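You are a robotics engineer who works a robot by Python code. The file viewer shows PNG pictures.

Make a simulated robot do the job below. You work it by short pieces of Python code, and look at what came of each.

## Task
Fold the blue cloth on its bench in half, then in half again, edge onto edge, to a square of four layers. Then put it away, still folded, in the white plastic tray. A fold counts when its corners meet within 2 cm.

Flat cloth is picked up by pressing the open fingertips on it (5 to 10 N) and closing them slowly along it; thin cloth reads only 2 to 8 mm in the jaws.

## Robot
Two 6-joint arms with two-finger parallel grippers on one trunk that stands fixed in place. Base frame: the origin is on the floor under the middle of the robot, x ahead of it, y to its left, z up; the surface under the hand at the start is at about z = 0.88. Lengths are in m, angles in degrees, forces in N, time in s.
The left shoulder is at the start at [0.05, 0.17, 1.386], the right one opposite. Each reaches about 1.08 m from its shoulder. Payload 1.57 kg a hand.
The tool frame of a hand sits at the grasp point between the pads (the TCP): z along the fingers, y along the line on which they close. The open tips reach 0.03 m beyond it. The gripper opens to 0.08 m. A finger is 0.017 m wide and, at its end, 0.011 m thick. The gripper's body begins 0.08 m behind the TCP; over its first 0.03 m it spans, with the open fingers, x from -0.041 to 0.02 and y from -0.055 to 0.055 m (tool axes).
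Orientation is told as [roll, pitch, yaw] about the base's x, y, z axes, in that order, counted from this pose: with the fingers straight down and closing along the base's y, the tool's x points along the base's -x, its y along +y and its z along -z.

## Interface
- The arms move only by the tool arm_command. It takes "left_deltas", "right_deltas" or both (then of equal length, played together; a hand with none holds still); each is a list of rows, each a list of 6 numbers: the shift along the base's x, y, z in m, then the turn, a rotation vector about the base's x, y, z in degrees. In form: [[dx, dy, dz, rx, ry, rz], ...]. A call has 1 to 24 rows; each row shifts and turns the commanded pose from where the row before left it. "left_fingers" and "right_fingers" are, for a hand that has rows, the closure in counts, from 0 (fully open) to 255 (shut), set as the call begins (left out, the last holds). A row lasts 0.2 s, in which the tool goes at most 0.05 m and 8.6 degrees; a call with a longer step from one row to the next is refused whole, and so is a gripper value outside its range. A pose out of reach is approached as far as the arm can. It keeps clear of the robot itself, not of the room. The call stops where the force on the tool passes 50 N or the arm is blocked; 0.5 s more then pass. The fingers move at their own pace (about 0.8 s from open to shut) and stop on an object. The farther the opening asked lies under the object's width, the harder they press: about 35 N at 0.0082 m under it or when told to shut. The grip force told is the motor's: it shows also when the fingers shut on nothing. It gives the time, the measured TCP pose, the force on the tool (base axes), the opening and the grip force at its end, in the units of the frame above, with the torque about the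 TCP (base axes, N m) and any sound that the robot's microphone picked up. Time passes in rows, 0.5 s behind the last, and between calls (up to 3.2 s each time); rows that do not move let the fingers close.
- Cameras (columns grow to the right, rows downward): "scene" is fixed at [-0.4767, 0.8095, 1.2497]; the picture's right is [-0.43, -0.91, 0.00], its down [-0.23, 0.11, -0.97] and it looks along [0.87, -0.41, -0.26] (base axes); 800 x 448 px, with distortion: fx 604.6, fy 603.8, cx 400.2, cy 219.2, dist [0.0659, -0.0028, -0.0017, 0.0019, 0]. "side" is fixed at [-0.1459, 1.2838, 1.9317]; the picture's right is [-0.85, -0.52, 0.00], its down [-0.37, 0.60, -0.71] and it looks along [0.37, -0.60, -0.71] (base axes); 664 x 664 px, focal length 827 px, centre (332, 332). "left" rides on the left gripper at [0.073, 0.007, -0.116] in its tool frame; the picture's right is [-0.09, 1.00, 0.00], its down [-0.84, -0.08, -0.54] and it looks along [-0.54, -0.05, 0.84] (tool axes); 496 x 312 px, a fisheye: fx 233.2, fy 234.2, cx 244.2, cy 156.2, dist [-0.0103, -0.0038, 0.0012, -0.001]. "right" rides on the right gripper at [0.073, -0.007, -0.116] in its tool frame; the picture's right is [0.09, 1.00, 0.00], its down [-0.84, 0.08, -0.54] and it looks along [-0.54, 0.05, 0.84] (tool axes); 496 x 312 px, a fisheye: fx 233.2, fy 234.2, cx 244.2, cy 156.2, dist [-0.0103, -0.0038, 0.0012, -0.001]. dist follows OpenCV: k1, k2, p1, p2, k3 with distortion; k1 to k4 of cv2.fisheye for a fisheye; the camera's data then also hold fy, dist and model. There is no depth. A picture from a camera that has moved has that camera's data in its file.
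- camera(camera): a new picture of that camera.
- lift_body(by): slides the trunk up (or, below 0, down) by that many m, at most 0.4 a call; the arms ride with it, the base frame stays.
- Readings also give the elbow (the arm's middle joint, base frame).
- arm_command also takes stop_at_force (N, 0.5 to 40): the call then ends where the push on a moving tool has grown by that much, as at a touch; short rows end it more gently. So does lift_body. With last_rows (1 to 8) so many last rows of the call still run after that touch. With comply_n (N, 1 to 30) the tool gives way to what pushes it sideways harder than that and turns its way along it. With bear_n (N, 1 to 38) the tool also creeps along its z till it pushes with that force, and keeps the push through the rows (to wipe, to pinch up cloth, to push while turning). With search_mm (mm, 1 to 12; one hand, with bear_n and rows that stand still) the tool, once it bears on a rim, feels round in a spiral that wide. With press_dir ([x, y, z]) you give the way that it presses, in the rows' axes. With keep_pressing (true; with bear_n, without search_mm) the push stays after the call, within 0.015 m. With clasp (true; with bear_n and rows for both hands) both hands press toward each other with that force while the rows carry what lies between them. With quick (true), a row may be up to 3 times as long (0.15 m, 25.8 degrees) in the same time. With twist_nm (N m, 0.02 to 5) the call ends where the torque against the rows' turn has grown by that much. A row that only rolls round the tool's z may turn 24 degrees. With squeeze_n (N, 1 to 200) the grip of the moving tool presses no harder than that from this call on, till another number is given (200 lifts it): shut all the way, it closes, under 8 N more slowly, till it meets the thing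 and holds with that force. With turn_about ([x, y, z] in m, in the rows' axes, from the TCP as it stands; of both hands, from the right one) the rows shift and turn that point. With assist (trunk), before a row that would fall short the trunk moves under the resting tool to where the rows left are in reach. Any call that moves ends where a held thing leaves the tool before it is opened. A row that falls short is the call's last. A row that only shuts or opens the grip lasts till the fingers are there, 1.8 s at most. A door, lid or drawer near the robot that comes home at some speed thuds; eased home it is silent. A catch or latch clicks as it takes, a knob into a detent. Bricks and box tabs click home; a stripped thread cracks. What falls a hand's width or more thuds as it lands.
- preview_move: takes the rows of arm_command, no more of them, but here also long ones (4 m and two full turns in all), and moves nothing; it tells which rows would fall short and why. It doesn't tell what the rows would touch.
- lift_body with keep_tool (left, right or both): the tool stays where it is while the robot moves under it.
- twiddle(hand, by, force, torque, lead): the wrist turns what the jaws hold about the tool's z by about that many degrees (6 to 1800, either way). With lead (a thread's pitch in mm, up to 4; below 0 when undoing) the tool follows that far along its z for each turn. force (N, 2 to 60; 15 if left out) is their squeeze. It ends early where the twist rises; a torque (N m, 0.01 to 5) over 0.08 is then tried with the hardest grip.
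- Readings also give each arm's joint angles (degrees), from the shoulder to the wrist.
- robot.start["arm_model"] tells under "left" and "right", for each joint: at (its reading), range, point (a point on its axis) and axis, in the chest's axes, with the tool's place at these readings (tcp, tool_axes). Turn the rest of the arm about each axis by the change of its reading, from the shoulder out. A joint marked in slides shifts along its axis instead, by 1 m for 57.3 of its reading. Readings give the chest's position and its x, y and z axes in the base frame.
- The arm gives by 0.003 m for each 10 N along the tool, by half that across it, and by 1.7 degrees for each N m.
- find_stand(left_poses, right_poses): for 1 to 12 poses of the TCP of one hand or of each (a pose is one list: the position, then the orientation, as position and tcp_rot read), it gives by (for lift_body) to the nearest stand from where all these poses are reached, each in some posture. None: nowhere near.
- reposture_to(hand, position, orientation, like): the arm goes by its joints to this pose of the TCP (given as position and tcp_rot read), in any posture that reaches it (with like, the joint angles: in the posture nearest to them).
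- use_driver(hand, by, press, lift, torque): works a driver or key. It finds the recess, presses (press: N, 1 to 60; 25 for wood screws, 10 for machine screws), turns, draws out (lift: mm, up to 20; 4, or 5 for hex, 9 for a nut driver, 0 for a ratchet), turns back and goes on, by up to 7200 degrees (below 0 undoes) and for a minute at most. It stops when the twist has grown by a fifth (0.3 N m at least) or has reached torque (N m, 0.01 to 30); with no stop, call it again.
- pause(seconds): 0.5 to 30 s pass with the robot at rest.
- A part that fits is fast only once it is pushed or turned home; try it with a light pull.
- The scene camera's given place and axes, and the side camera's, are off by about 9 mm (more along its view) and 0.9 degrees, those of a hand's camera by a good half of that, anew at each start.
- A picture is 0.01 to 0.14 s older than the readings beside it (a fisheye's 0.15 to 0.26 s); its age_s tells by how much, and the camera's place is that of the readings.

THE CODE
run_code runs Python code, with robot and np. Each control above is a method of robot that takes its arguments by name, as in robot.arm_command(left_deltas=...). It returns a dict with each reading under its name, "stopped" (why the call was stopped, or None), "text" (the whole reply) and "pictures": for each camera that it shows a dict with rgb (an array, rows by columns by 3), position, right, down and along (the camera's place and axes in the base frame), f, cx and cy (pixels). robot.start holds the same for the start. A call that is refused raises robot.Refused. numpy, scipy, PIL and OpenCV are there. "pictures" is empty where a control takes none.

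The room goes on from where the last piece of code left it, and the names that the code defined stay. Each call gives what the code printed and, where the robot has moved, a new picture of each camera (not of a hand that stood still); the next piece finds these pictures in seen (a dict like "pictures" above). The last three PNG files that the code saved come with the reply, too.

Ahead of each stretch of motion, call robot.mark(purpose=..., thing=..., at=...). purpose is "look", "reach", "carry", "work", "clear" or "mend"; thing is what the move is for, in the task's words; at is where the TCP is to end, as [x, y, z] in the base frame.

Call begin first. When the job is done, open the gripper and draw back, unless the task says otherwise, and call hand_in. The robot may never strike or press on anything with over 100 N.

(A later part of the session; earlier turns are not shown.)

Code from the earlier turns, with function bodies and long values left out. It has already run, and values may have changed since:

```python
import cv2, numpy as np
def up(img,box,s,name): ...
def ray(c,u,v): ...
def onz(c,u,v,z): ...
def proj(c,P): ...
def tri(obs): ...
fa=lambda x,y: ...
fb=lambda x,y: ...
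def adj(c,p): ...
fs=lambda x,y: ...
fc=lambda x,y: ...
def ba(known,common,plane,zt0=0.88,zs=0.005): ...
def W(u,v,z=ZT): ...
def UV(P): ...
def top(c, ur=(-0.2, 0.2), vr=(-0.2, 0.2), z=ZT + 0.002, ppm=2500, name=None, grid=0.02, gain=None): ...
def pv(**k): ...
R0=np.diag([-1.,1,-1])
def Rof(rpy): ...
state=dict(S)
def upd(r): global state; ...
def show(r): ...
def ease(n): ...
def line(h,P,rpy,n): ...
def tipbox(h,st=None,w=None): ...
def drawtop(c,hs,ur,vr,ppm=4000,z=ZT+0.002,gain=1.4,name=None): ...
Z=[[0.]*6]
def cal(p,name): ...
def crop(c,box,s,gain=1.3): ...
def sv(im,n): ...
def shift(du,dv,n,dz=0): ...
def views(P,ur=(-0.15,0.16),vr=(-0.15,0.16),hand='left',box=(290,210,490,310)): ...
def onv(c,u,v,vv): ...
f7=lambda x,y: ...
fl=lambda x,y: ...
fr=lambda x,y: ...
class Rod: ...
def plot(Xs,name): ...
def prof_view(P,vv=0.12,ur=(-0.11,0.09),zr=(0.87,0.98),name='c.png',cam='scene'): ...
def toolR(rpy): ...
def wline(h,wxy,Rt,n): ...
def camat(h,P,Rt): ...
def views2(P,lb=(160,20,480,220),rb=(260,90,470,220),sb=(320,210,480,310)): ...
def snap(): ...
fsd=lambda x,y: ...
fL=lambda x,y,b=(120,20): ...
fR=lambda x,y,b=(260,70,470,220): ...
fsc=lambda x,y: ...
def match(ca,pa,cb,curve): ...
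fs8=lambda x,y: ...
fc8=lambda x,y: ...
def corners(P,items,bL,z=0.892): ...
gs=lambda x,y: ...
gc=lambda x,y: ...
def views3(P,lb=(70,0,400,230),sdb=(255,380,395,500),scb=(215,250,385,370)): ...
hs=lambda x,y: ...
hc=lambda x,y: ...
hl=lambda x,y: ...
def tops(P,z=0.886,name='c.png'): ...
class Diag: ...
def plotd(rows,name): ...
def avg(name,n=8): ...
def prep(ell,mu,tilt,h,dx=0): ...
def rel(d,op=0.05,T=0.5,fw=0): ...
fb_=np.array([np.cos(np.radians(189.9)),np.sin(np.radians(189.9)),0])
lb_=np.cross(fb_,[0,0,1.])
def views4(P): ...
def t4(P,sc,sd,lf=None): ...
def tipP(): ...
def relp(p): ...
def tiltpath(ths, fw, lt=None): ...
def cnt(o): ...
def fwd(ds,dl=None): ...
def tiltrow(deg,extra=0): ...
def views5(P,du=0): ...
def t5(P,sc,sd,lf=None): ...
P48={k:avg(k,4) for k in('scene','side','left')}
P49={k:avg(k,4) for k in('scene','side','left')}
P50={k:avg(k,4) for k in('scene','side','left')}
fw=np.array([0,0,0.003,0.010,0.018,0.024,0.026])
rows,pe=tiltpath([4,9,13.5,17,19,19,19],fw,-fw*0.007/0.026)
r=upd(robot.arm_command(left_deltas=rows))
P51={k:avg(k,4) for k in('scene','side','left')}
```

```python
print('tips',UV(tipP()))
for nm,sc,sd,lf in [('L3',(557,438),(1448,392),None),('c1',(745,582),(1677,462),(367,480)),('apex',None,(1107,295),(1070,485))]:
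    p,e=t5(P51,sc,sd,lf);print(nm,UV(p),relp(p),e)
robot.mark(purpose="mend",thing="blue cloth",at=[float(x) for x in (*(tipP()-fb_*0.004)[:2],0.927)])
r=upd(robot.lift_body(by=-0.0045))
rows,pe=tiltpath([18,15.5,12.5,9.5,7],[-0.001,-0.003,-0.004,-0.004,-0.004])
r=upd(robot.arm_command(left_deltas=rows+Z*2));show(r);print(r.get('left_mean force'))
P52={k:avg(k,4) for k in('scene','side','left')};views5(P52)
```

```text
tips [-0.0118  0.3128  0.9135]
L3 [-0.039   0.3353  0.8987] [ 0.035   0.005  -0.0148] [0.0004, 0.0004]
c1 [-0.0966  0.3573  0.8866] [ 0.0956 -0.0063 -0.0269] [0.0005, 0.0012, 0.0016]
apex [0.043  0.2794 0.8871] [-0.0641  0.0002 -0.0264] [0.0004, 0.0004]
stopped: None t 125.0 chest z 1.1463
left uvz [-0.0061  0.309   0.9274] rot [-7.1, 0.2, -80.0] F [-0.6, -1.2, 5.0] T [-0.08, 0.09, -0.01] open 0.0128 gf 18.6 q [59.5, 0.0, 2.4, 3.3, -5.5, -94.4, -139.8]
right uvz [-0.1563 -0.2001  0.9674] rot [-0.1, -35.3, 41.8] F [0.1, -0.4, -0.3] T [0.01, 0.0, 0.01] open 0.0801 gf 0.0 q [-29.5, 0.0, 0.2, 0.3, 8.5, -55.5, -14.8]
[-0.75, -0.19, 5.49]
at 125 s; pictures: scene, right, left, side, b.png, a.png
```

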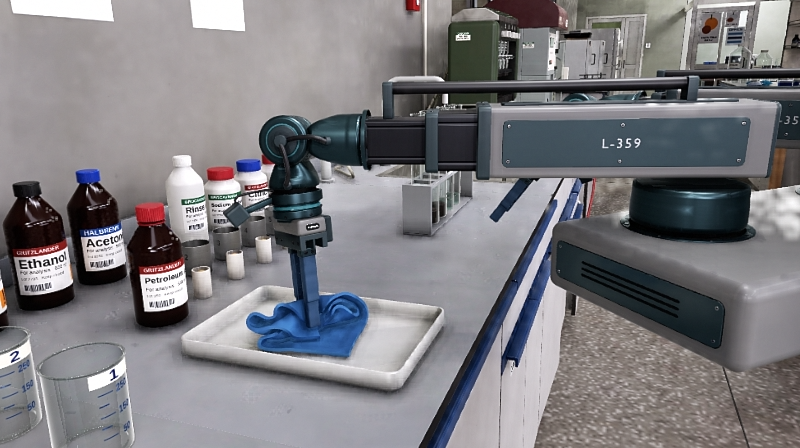

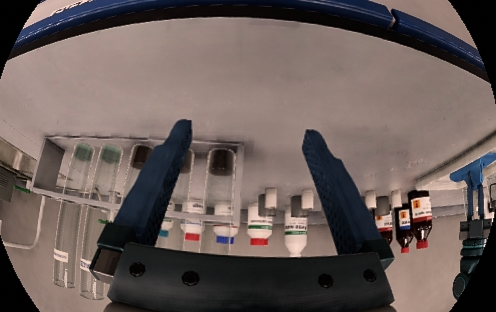

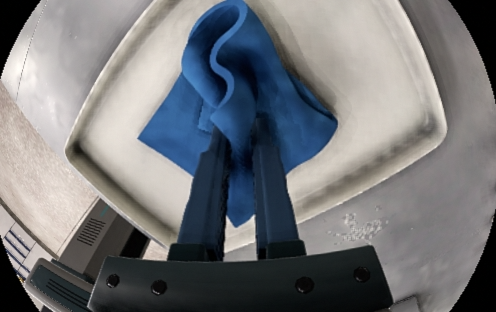

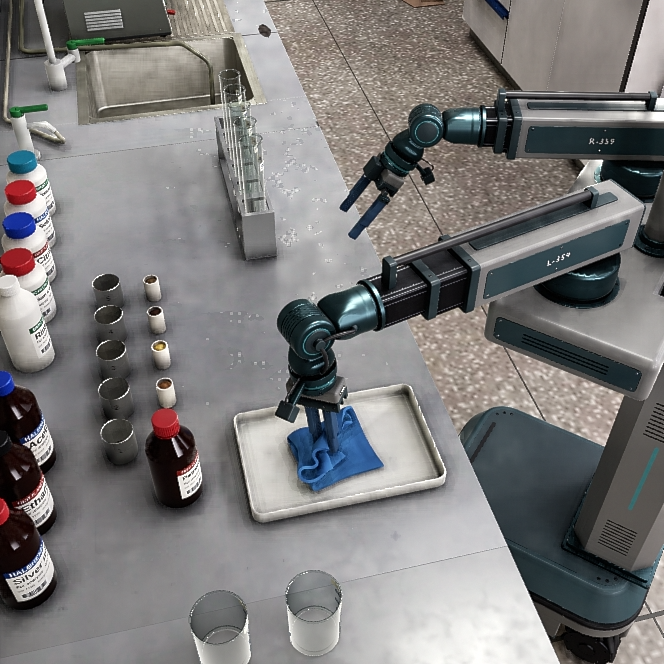

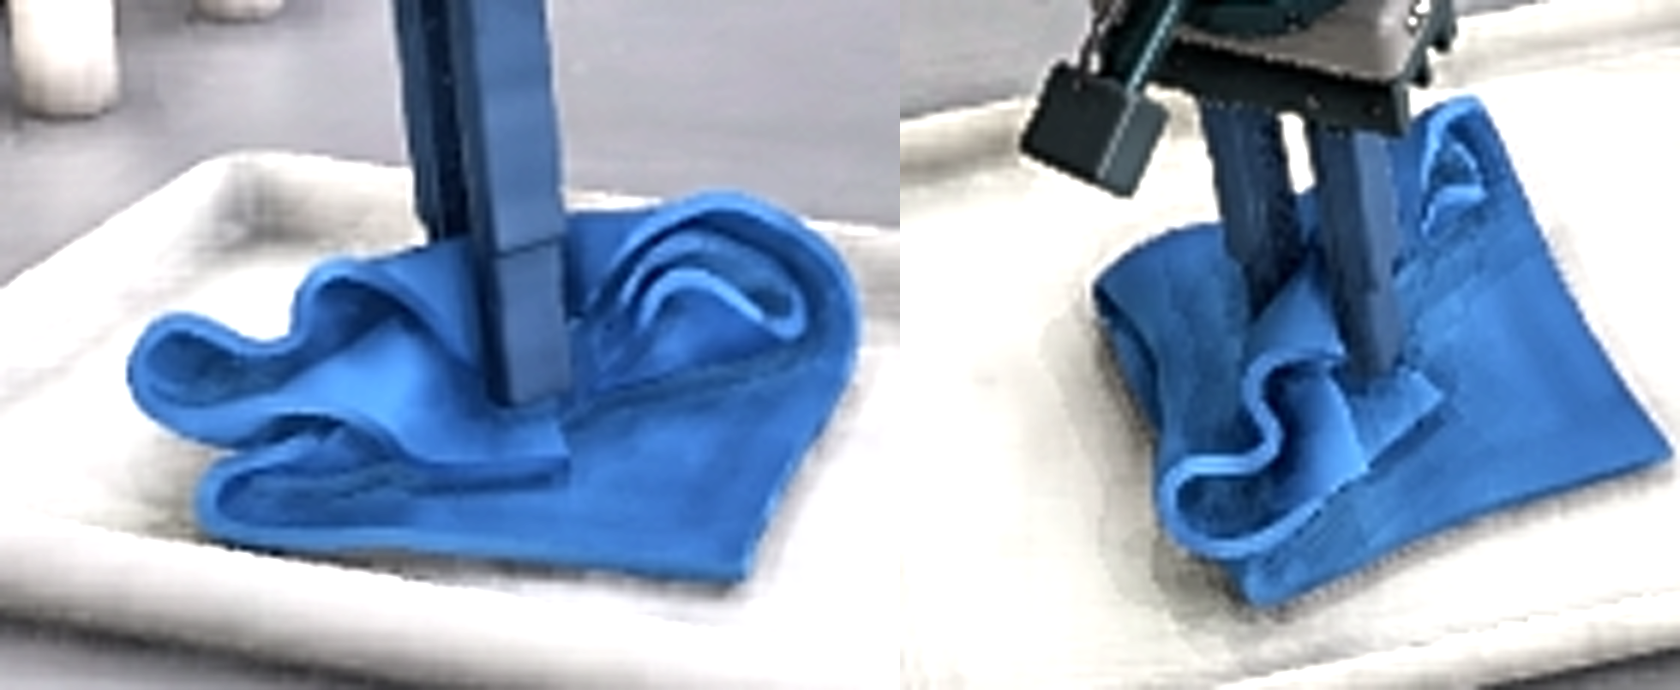

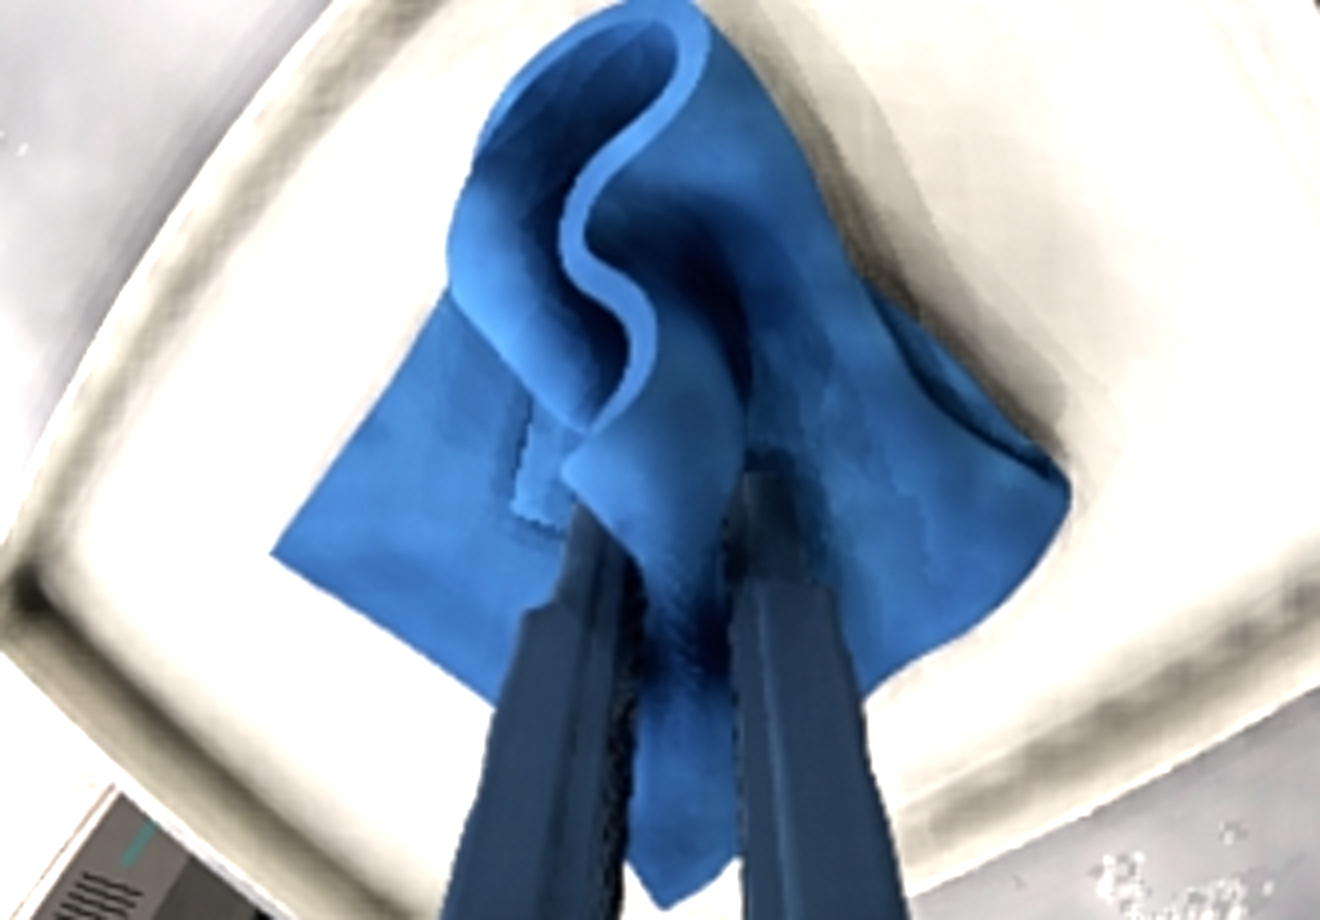

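```python
def tr(th0,th1,dfw):
    # one row: tilt from th0 to th1 (deg, forward positive), fingertip centre going dfw ahead, wrist level
    a,b=np.radians(th0),np.radians(th1)
    d=fb_*(dfw-0.03*(np.sin(b)-np.sin(a)))+np.array([0,0,0.22*(np.cos(a)-np.cos(b))])
    return [float(x) for x in [*d,*(lb_*(th1-th0))]]
robot.mark(purpose="mend",thing="blue cloth",at=[float(x) for x in np.array(state['left_position'])+fb_*0.036])
rows=[tr(7,4,0),tr(4,0.5,0.006),tr(0.5,-3,0.005)]
r=upd(robot.arm_command(left_deltas=rows+Z*3,left_fingers=cnt(0.034)));show(r);print(r.get('left_mean force'))
P53={k:avg(k,4) for k in('scene','side','left')}
def views6(P):
    sv(np.hstack([crop(P['scene'],(235,265,395,380),6,1.3),crop(P['side'],(275,390,410,505),6,1.3)]),'b.png')
    sv(crop(P['left'],(70,0,400,230),4,1.4),'a.png')
def t6(P,sc,sd,lf=None):
    obs=[]
    if sc: obs.append((cal(P,'scene'),235+sc[0]/6,265+sc[1]/6))
    if sd: obs.append((cal(P,'side'),275+(sd[0]-960)/6,390+sd[1]/6))
    if lf: obs.append((P['left'],70+lf[0]/4,lf[1]/4))
    return tri(obs)
views6(P53);tops(P53,0.888)
```

```text
stopped: None t 126.3 chest z 1.1462
left uvz [-0.0189  0.3171  0.9263] rot [3.5, 0.0, -80.1] F [1.0, -0.8, 2.8] T [0.03, -0.07, -0.01] open 0.0344 gf 0.1 q [64.9, 0.0, 1.5, 2.3, 2.8, -87.9, -145.1]
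right uvz [-0.1561 -0.2001  0.9672] rot [-0.1, -35.3, 41.8] F [-0.1, 0.5, 0.1] T [-0.01, 0.0, -0.01] open 0.0801 gf 0.0 q [-29.5, 0.0, 0.2, 0.3, 8.5, -55.5, -14.8]
[0.84, 0.27, 2.62]
at 126 s; pictures: scene, left, side, b.png, a.png, c.png
```

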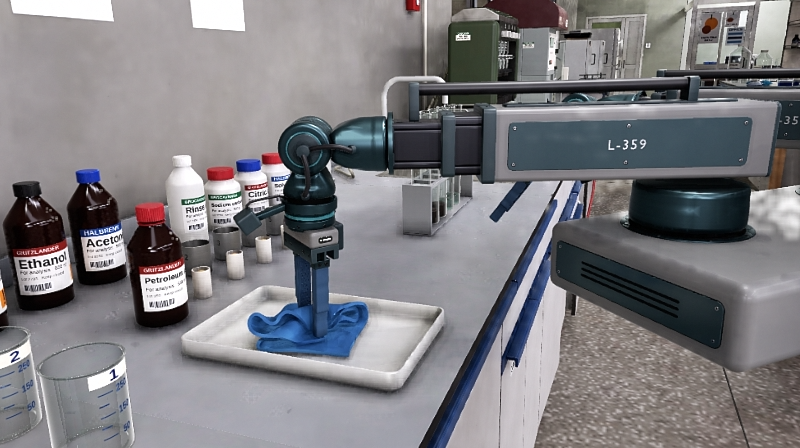

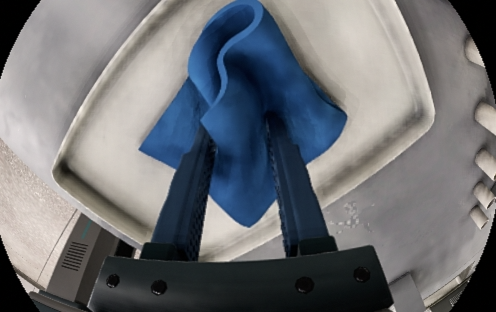

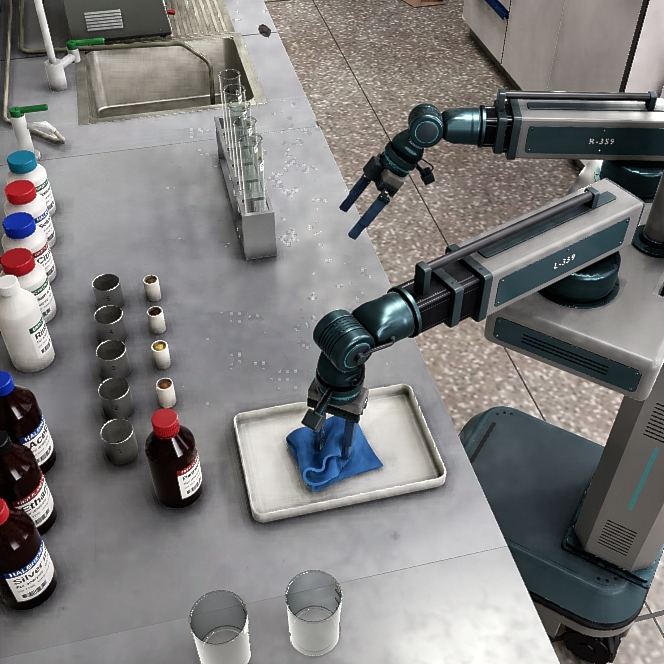

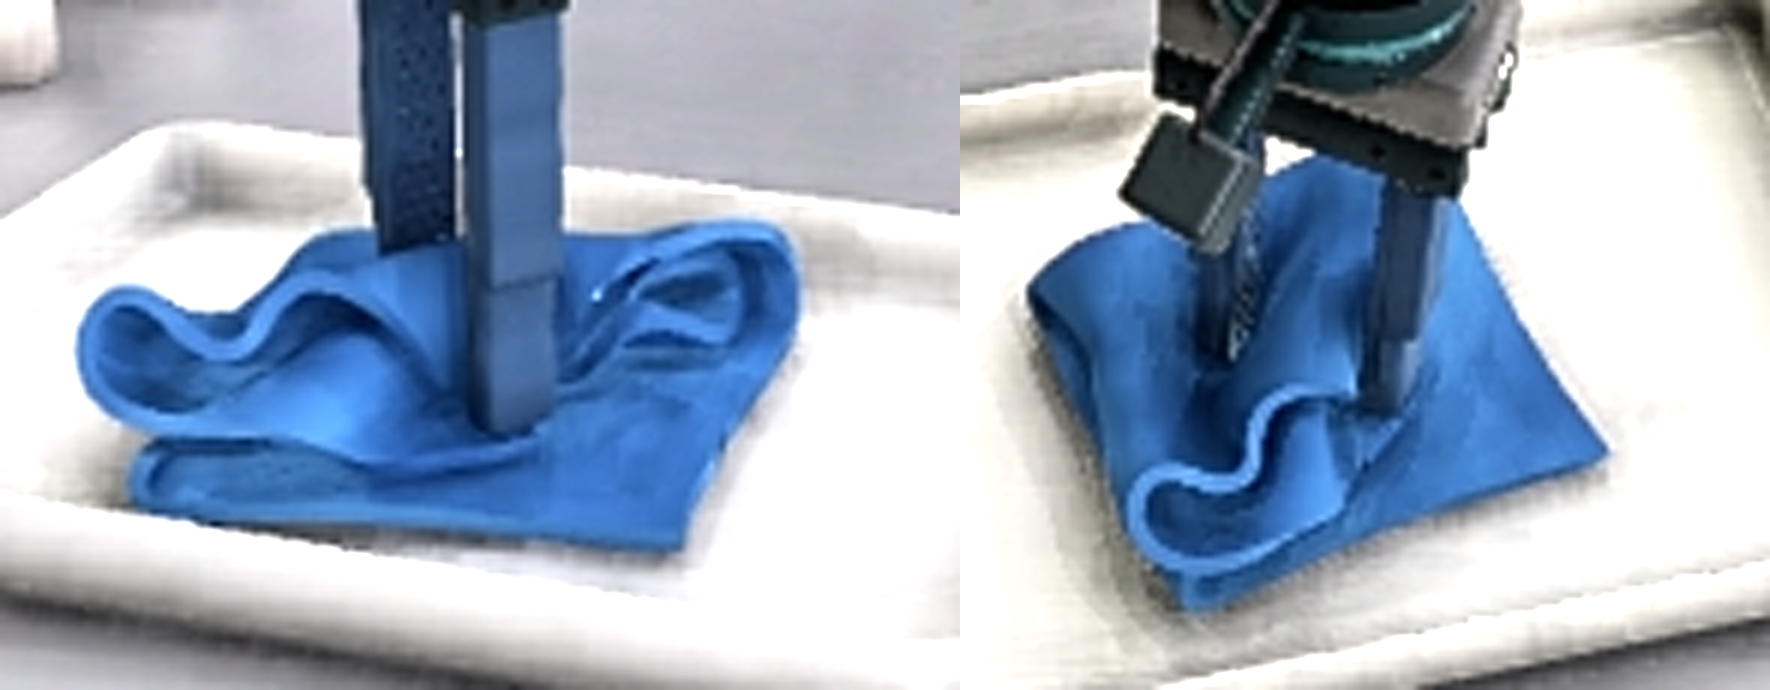

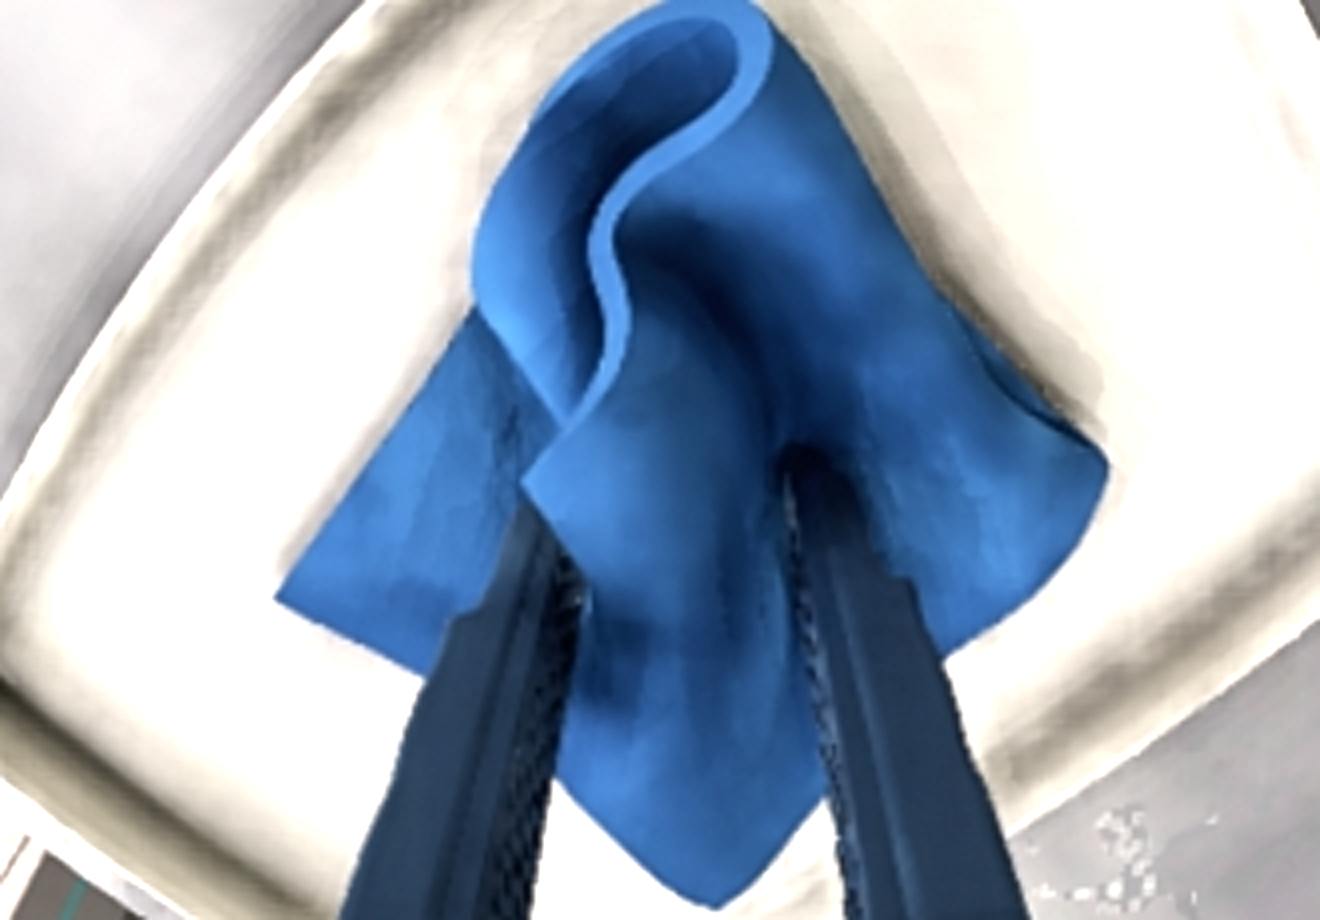

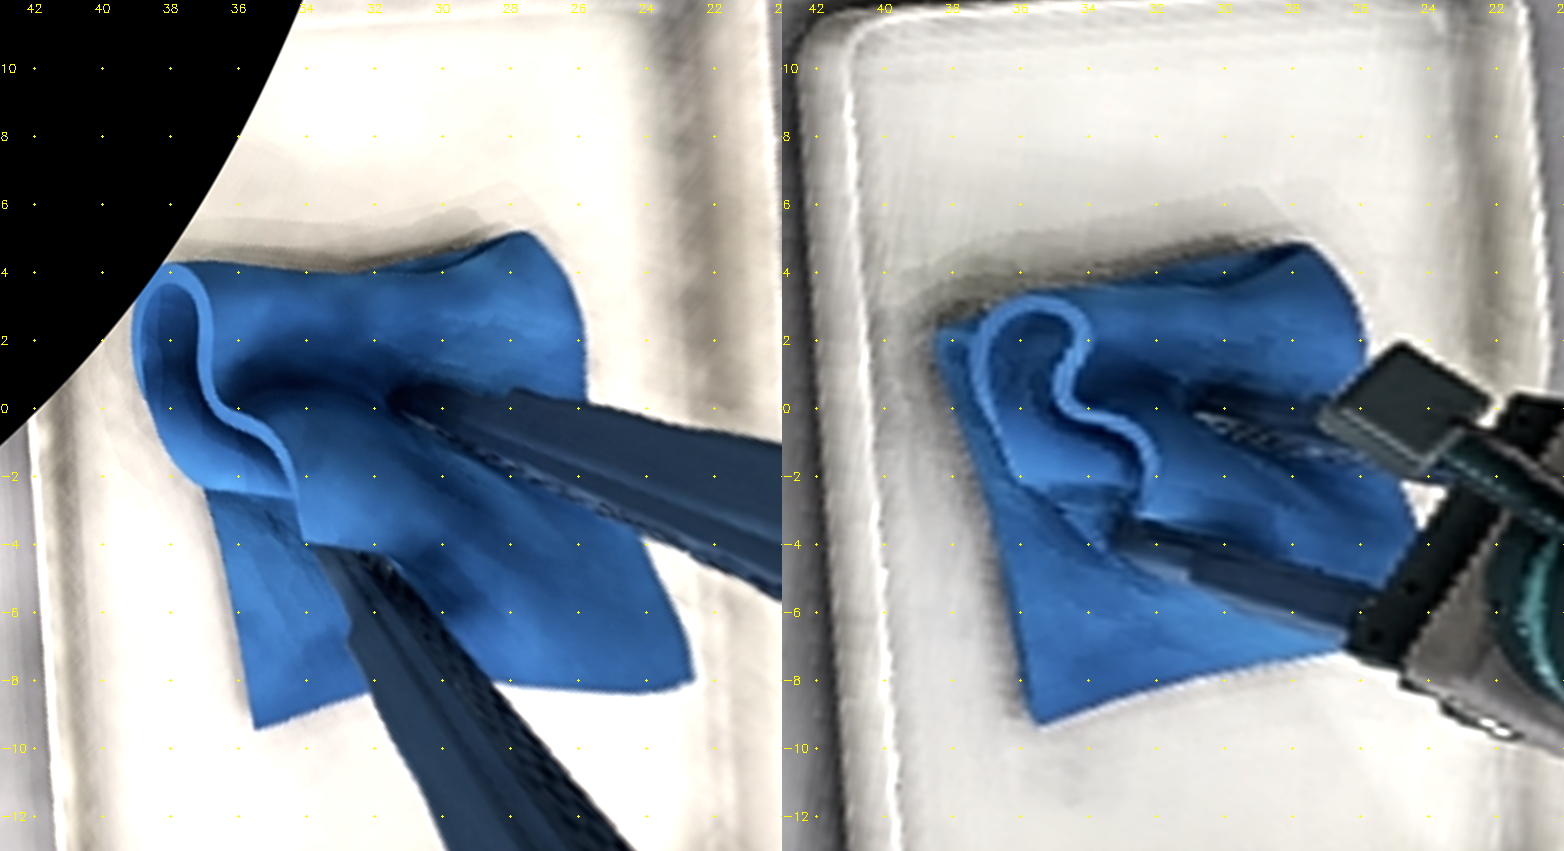

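```python
A53={k:avg(k,10) for k in('scene','side','left')}
def fingerbox(sg):
    p=np.array(state['left_position']);R=Rof(state['left_tcp_rot']).as_matrix()@R0;o=state['left_opening']
    y=R[:,1] if R[:,1]@fb_>0 else -R[:,1]
    return np.array([p+0.03*R[:,2]+sg*y*(o/2+a)+R[:,0]*b for a,b in((0,-0.0085),(0.011,-0.0085),(0.011,0.0085),(0,0.0085))])
print(np.round([UV(q) for q in fingerbox(1)],4));print(np.round([UV(q) for q in fingerbox(-1)],4))
sv(crop(A53['scene'],(285,305,360,355),18,1.3),'a.png')
sv(crop(A53['side'],(322,435,372,480),22,1.3),'b.png')
sv(crop(A53['left'],(165,85,245,165),13,2.0),'c.png')
```

```text
[[-0.0364  0.3179  0.8953]
 [-0.0458  0.3236  0.8946]
 [-0.0369  0.3381  0.8946]
 [-0.0275  0.3324  0.8953]]
[[-0.0071  0.3     0.8974]
 [ 0.0022  0.2942  0.8981]
 [ 0.0111  0.3087  0.8981]
 [ 0.0018  0.3145  0.8974]]
at 126 s; pictures: a.png, b.png, c.png
```

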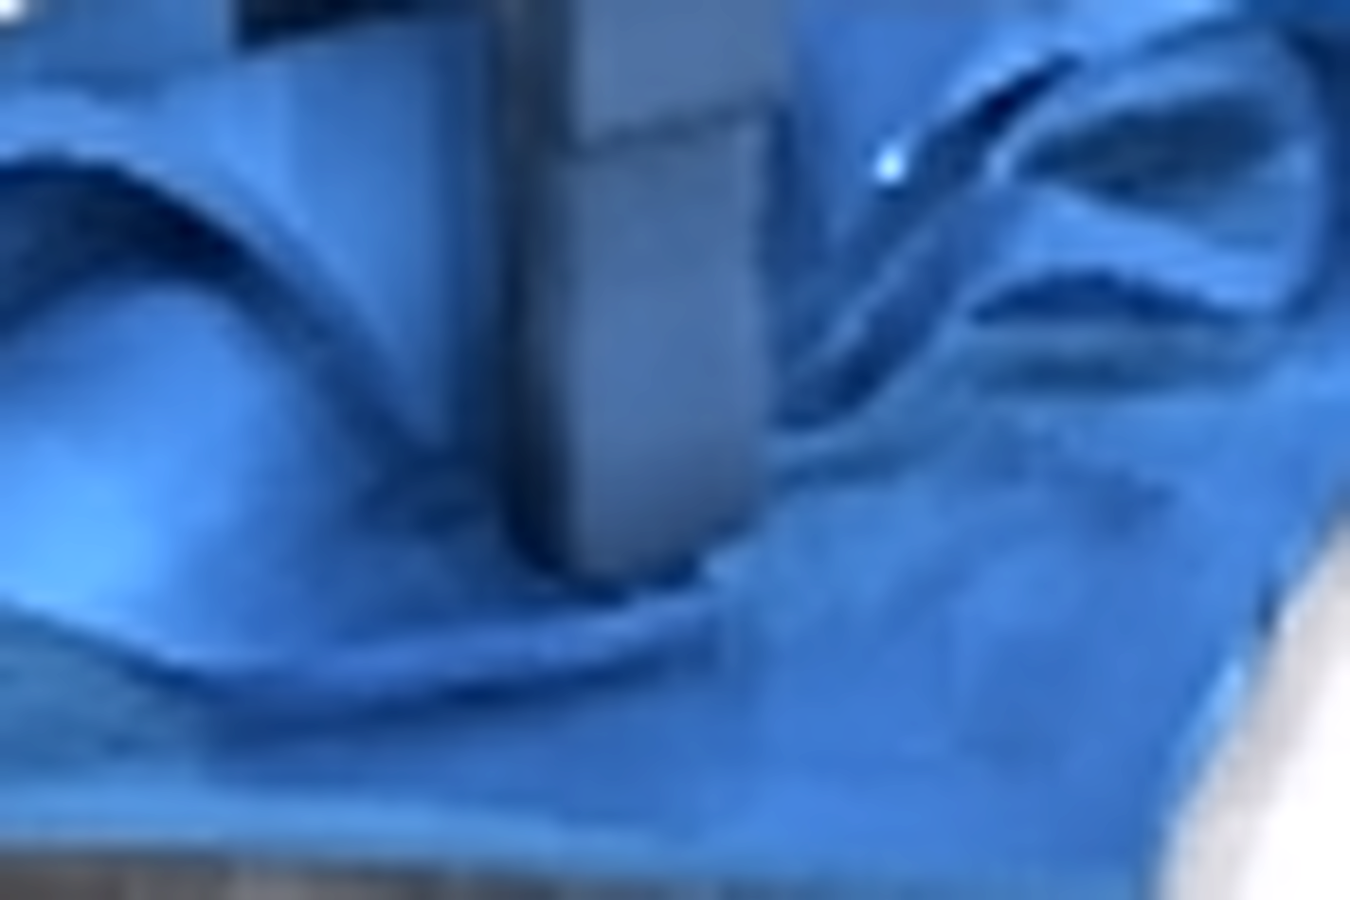

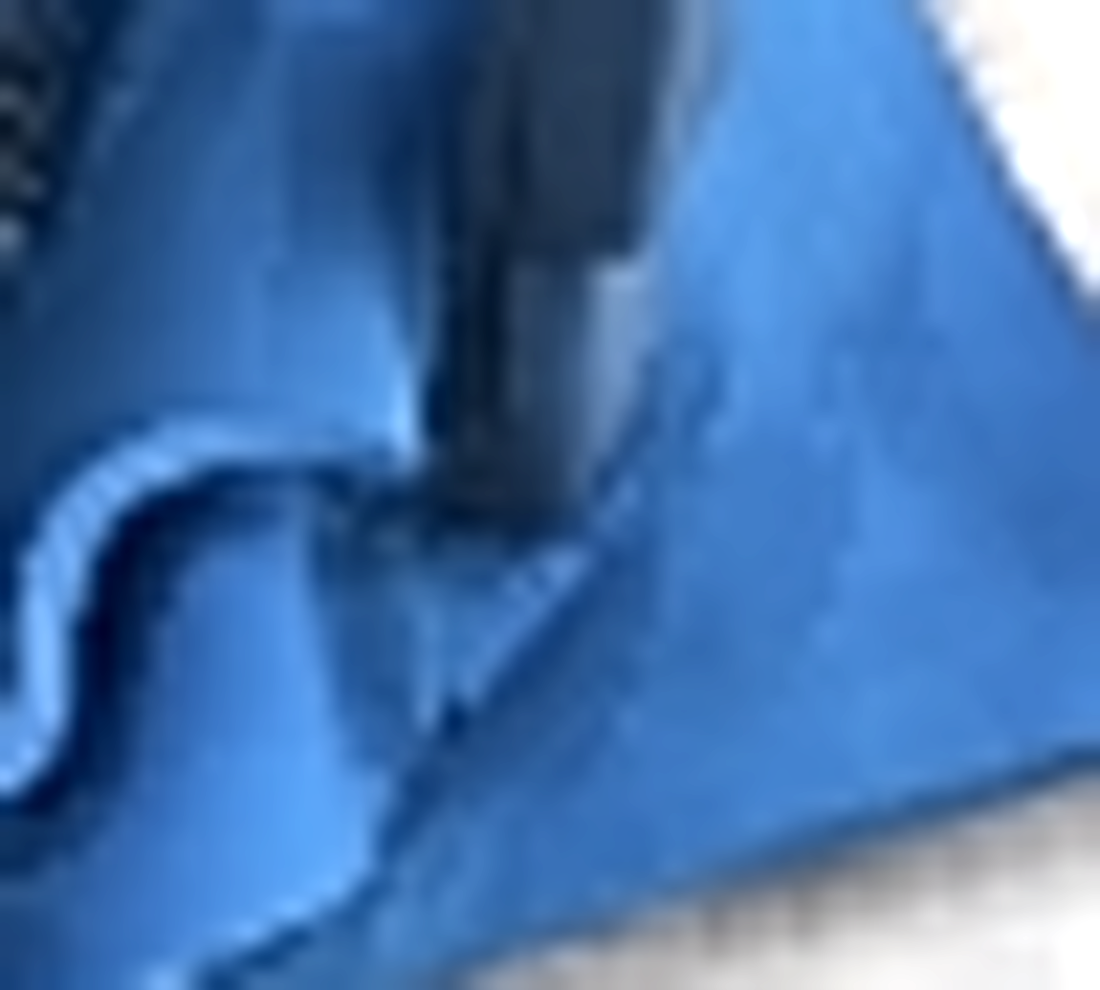

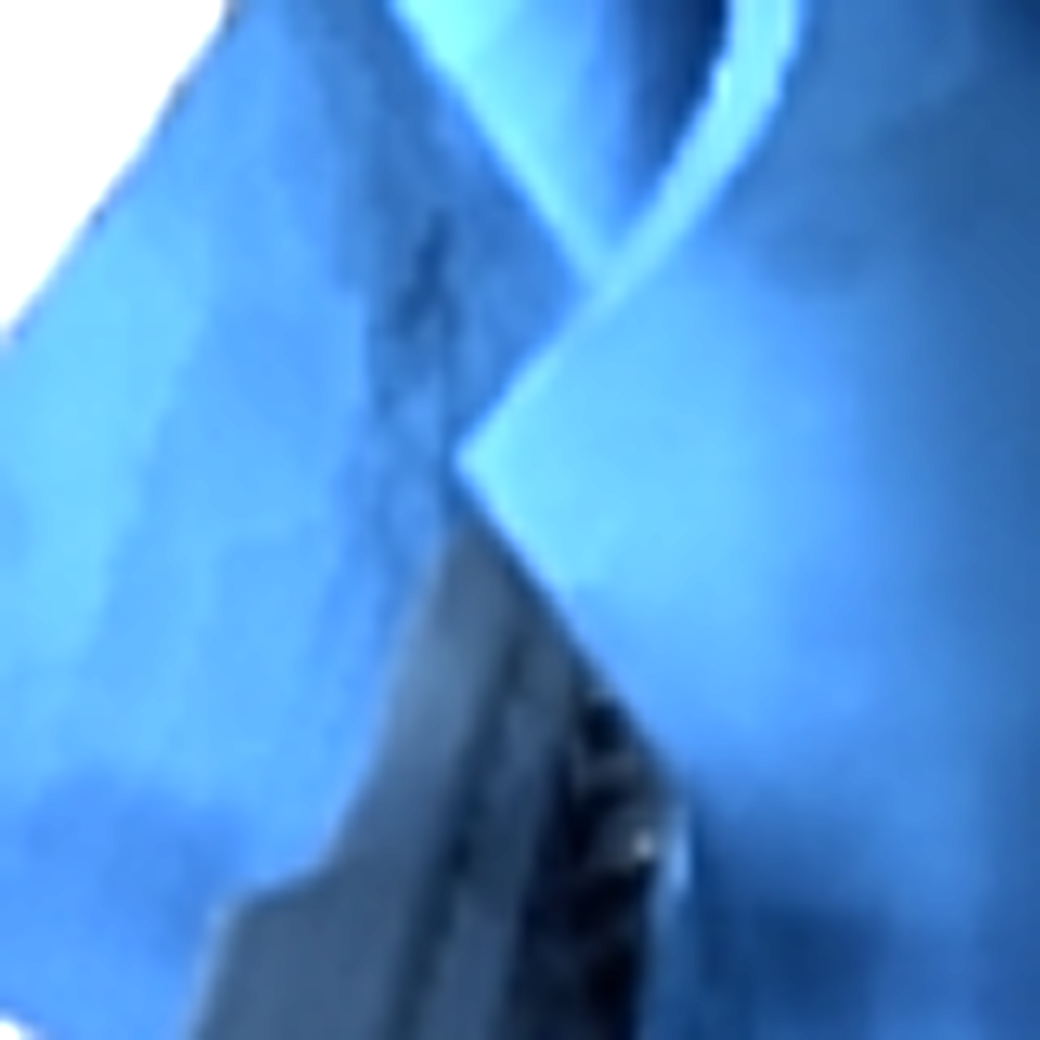

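```python
r=upd(robot.arm_command(left_deltas=[tr(-3.5,-5.3,-0.001)]))
r=upd(robot.lift_body(by=-0.0025));show(r)
r=upd(robot.pause(seconds=0.5));print(r['text'])
print(np.round([UV(q) for q in fingerbox(1)],4));print(np.round([UV(q) for q in fingerbox(-1)],4))
P54={k:avg(k,6) for k in('scene','side','left')};views6(P54)
sv(crop(P54['scene'],(285,305,360,355),16,1.3),'c.png')
```

```text
stopped: None t 127.5 chest z 1.1427
left uvz [-0.0205  0.3175  0.9244] rot [4.9, 0.3, -80.2] F [-1.4, 0.1, 4.5] T [-0.03, -0.02, -0.01] open 0.0339 gf 0.0 q [65.3, 0.0, 1.4, 2.2, 3.8, -87.0, -145.6]
right uvz [-0.1569 -0.2003  0.965 ] rot [-0.1, -35.3, 41.8] F [0.1, -0.4, -0.2] T [-0.02, -0.02, 0.01] open 0.0801 gf 0.0 q [-29.5, 0.0, 0.2, 0.3, 8.4, -55.6, -14.8]
time_s: 128.0
left_position: [0.2611, 0.595, 0.9245]
left_tcp_rot: [4.9, 0.4, -80.2]
left_contact_force: [-0.2, 0.5, 5.5]
left_mean force: [-0.58, -0.11, 4.12]
left_wrist_torque: [0.01, -0.11, -0.01]
left_opening: 0.0339
left_finger_force: 0.1
left_joint angles: [65.3, 0.0, 1.4, 2.2, 3.9, -86.9, -145.6]
left_elbow: [0.2008, 0.4989, 1.1428]
right_position: [0.5013, 0.1165, 0.9651]
right_tcp_rot: [-0.1, -35.3, 41.8]
right_contact_force: [0.6, 0.5, 0.3]
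right_mean force: [0.53, 0.14, -0.23]
right_wrist_torque: [-0.03, -0.03, 0.02]
right_opening: 0.0801
right_finger_force: 0.0
right_joint angles: [-29.5, 0.0, 0.2, 0.3, 8.4, -55.6, -14.8]
right_elbow: [0.3193, -0.0154, 1.1448]
trunk travel left (down, up): [-0.649, 0.321]
chest position: [-0.0006, 0.0007, 1.1429]
chest axes: [[1.0, 0.0, -0.0003], [0.0, 1.0, -0.0007], [0.0003, 0.0007, 1.0]]
[[-0.0371  0.3178  0.8931]
 [-0.0465  0.3235  0.8922]
 [-0.0376  0.338   0.8923]
 [-0.0282  0.3323  0.8932]]
[[-0.0084  0.3001  0.896 ]
 [ 0.0009  0.2943  0.8969]
 [ 0.0099  0.3088  0.8971]
 [ 0.0005  0.3145  0.8961]]
at 128 s; pictures: scene, side, b.png, a.png, c.png
```

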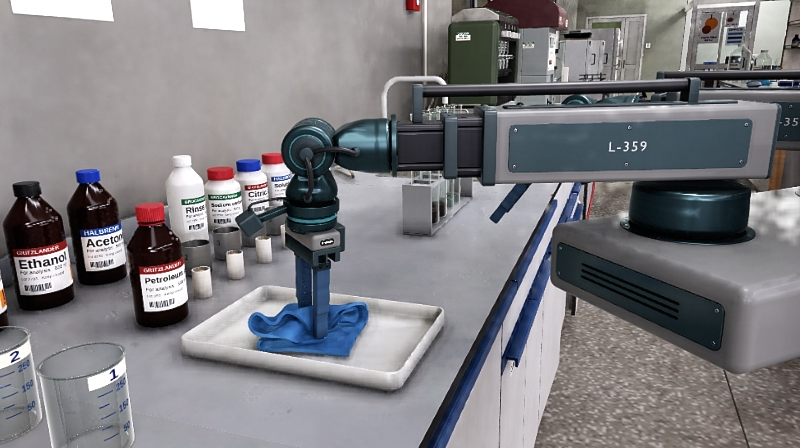

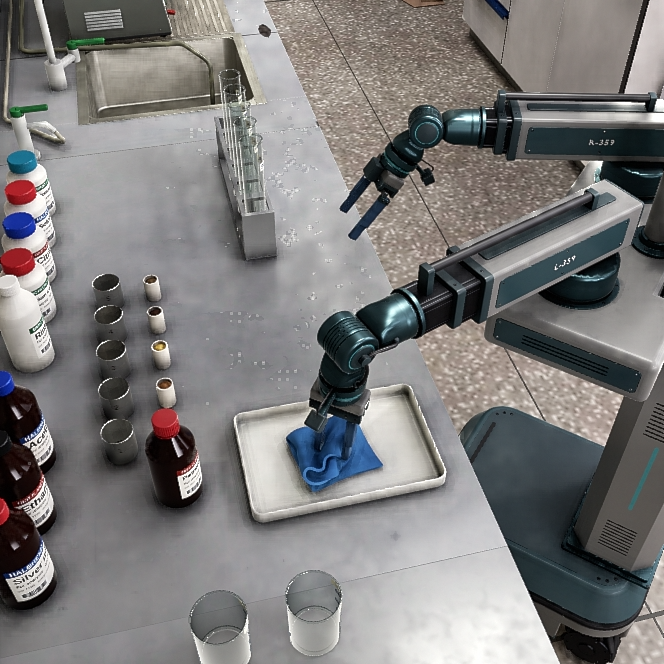

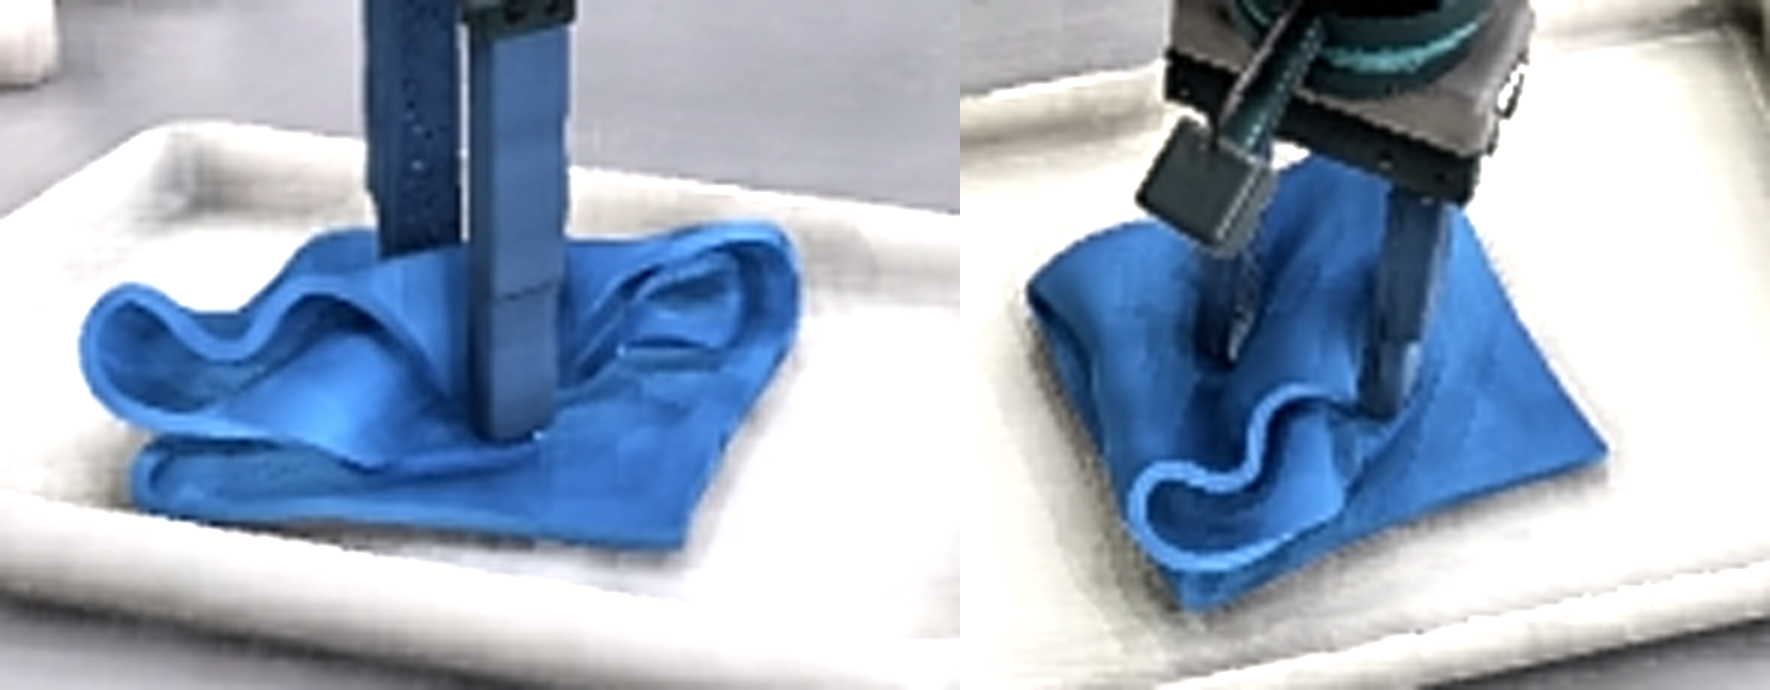

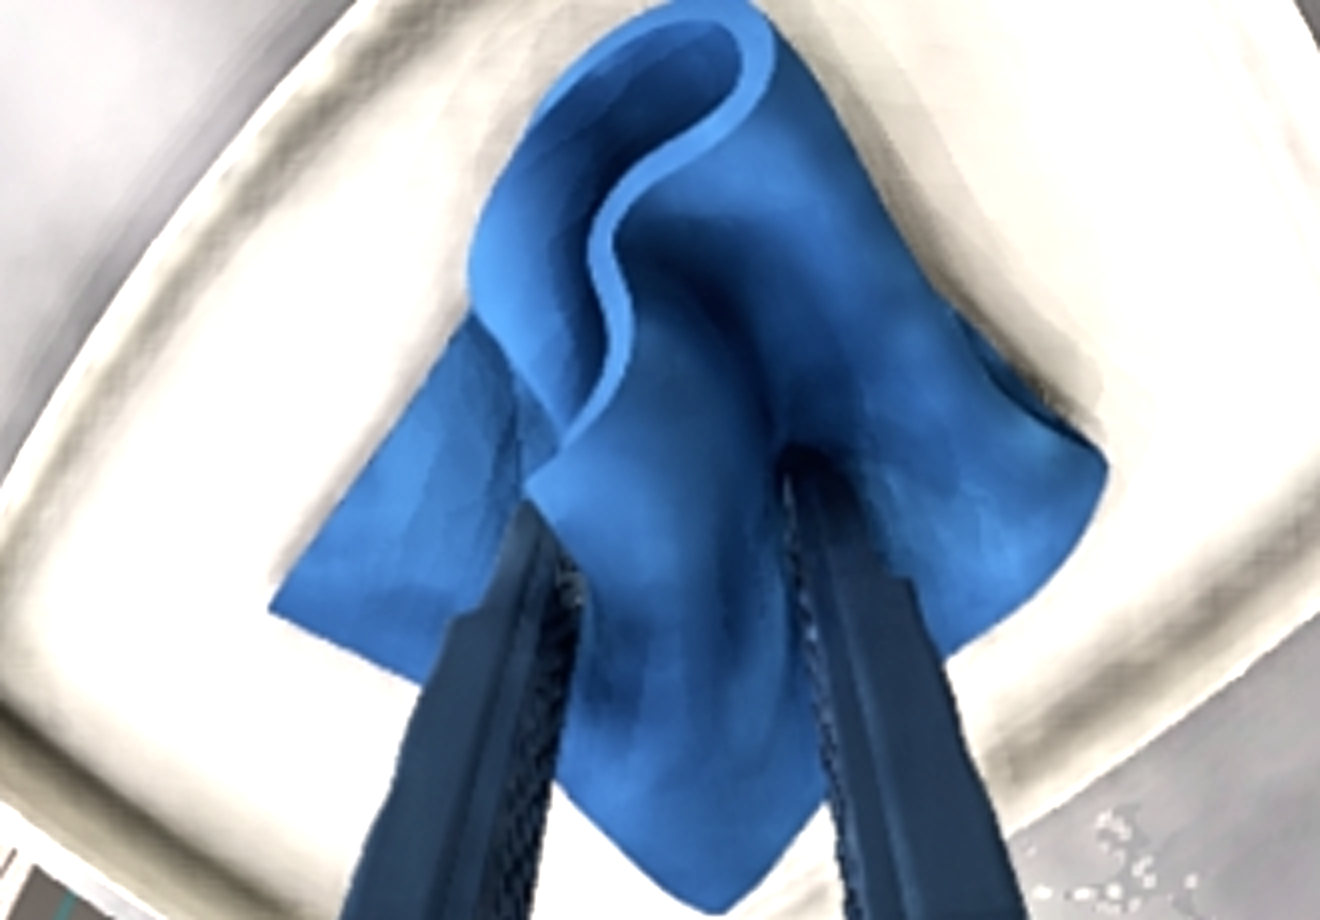

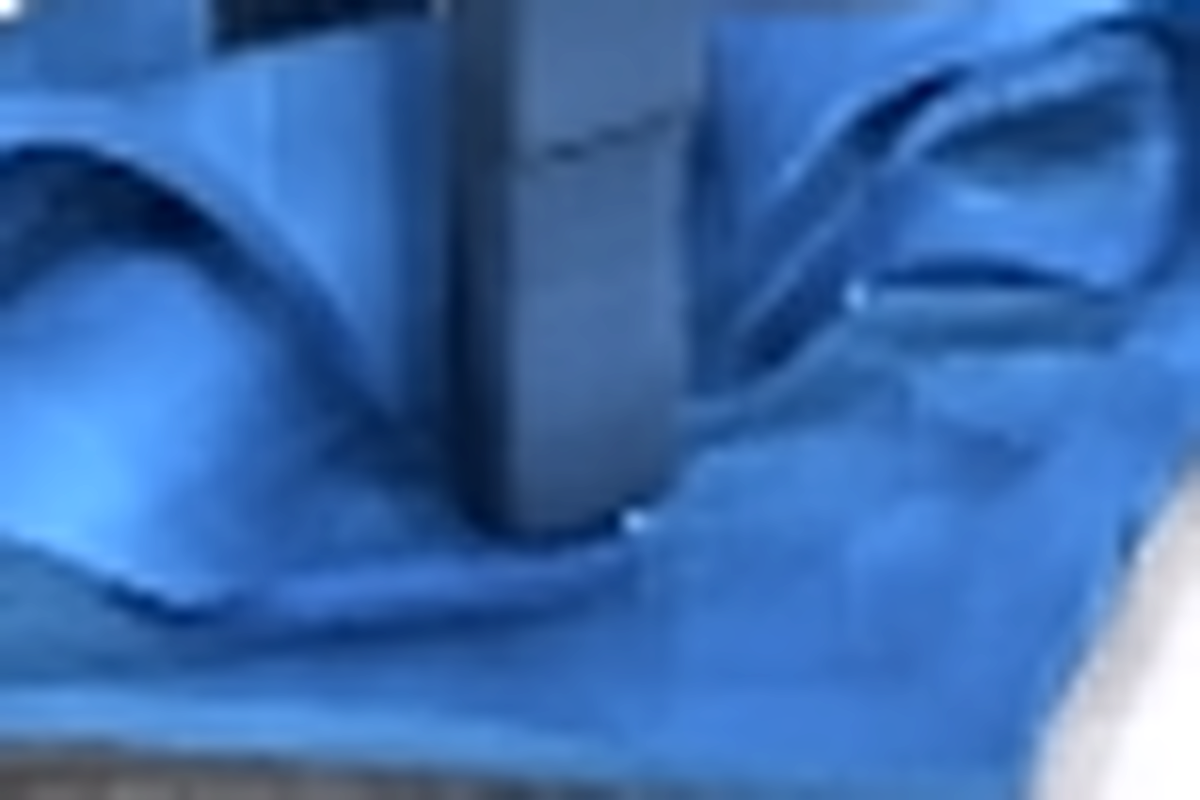

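```python
r=upd(robot.lift_body(by=-0.0023));show(r)
r=upd(robot.pause(seconds=0.5));show(r);print(r['left_mean force'])
print(np.round([UV(q) for q in fingerbox(1)],4));print(np.round([UV(q) for q in fingerbox(-1)],4))
P55={k:avg(k,6) for k in('scene','side','left')}
sv(np.hstack([crop(P55['scene'],(285,305,360,355),12,1.3),crop(P55['side'],(322,432,372,482),12,1.3)]),'c.png')
```

```text
stopped: None t 128.7 chest z 1.143
left uvz [-0.0194  0.317   0.9223] rot [5.1, 0.4, -80.2] F [0.4, 1.0, 10.3] T [0.07, -0.16, 0.02] open 0.0339 gf 0.1 q [65.4, 0.0, 1.4, 2.2, 4.0, -86.8, -145.7]
right uvz [-0.1566 -0.2012  0.9604] rot [-0.1, -35.2, 41.8] F [0.0, 0.4, 0.8] T [0.0, 0.0, 0.0] open 0.0801 gf 0.1 q [-29.6, 0.0, 0.3, 0.3, 8.4, -55.7, -14.8]
stopped: None t 129.2 chest z 1.1429
left uvz [-0.0195  0.3169  0.9223] rot [5.1, 0.4, -80.2] F [-0.3, 0.8, 10.2] T [0.09, -0.15, 0.01] open 0.0343 gf 0.1 q [65.4, 0.0, 1.4, 2.2, 4.0, -86.8, -145.7]
right uvz [-0.1567 -0.2012  0.9604] rot [-0.1, -35.2, 41.8] F [-0.3, 0.3, 0.5] T [0.0, -0.02, 0.0] open 0.0801 gf 0.0 q [-29.6, 0.0, 0.3, 0.3, 8.4, -55.7, -14.8]
[-0.12, 1.29, 9.64]
[[-0.0361  0.3174  0.8908]
 [-0.0455  0.3231  0.8899]
 [-0.0365  0.3376  0.89  ]
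 [-0.0272  0.3319  0.891 ]]
[[-0.007   0.2995  0.8939]
 [ 0.0023  0.2937  0.8949]
 [ 0.0112  0.3082  0.895 ]
 [ 0.0019  0.314   0.894 ]]
at 129 s; pictures: scene, side, c.png
```

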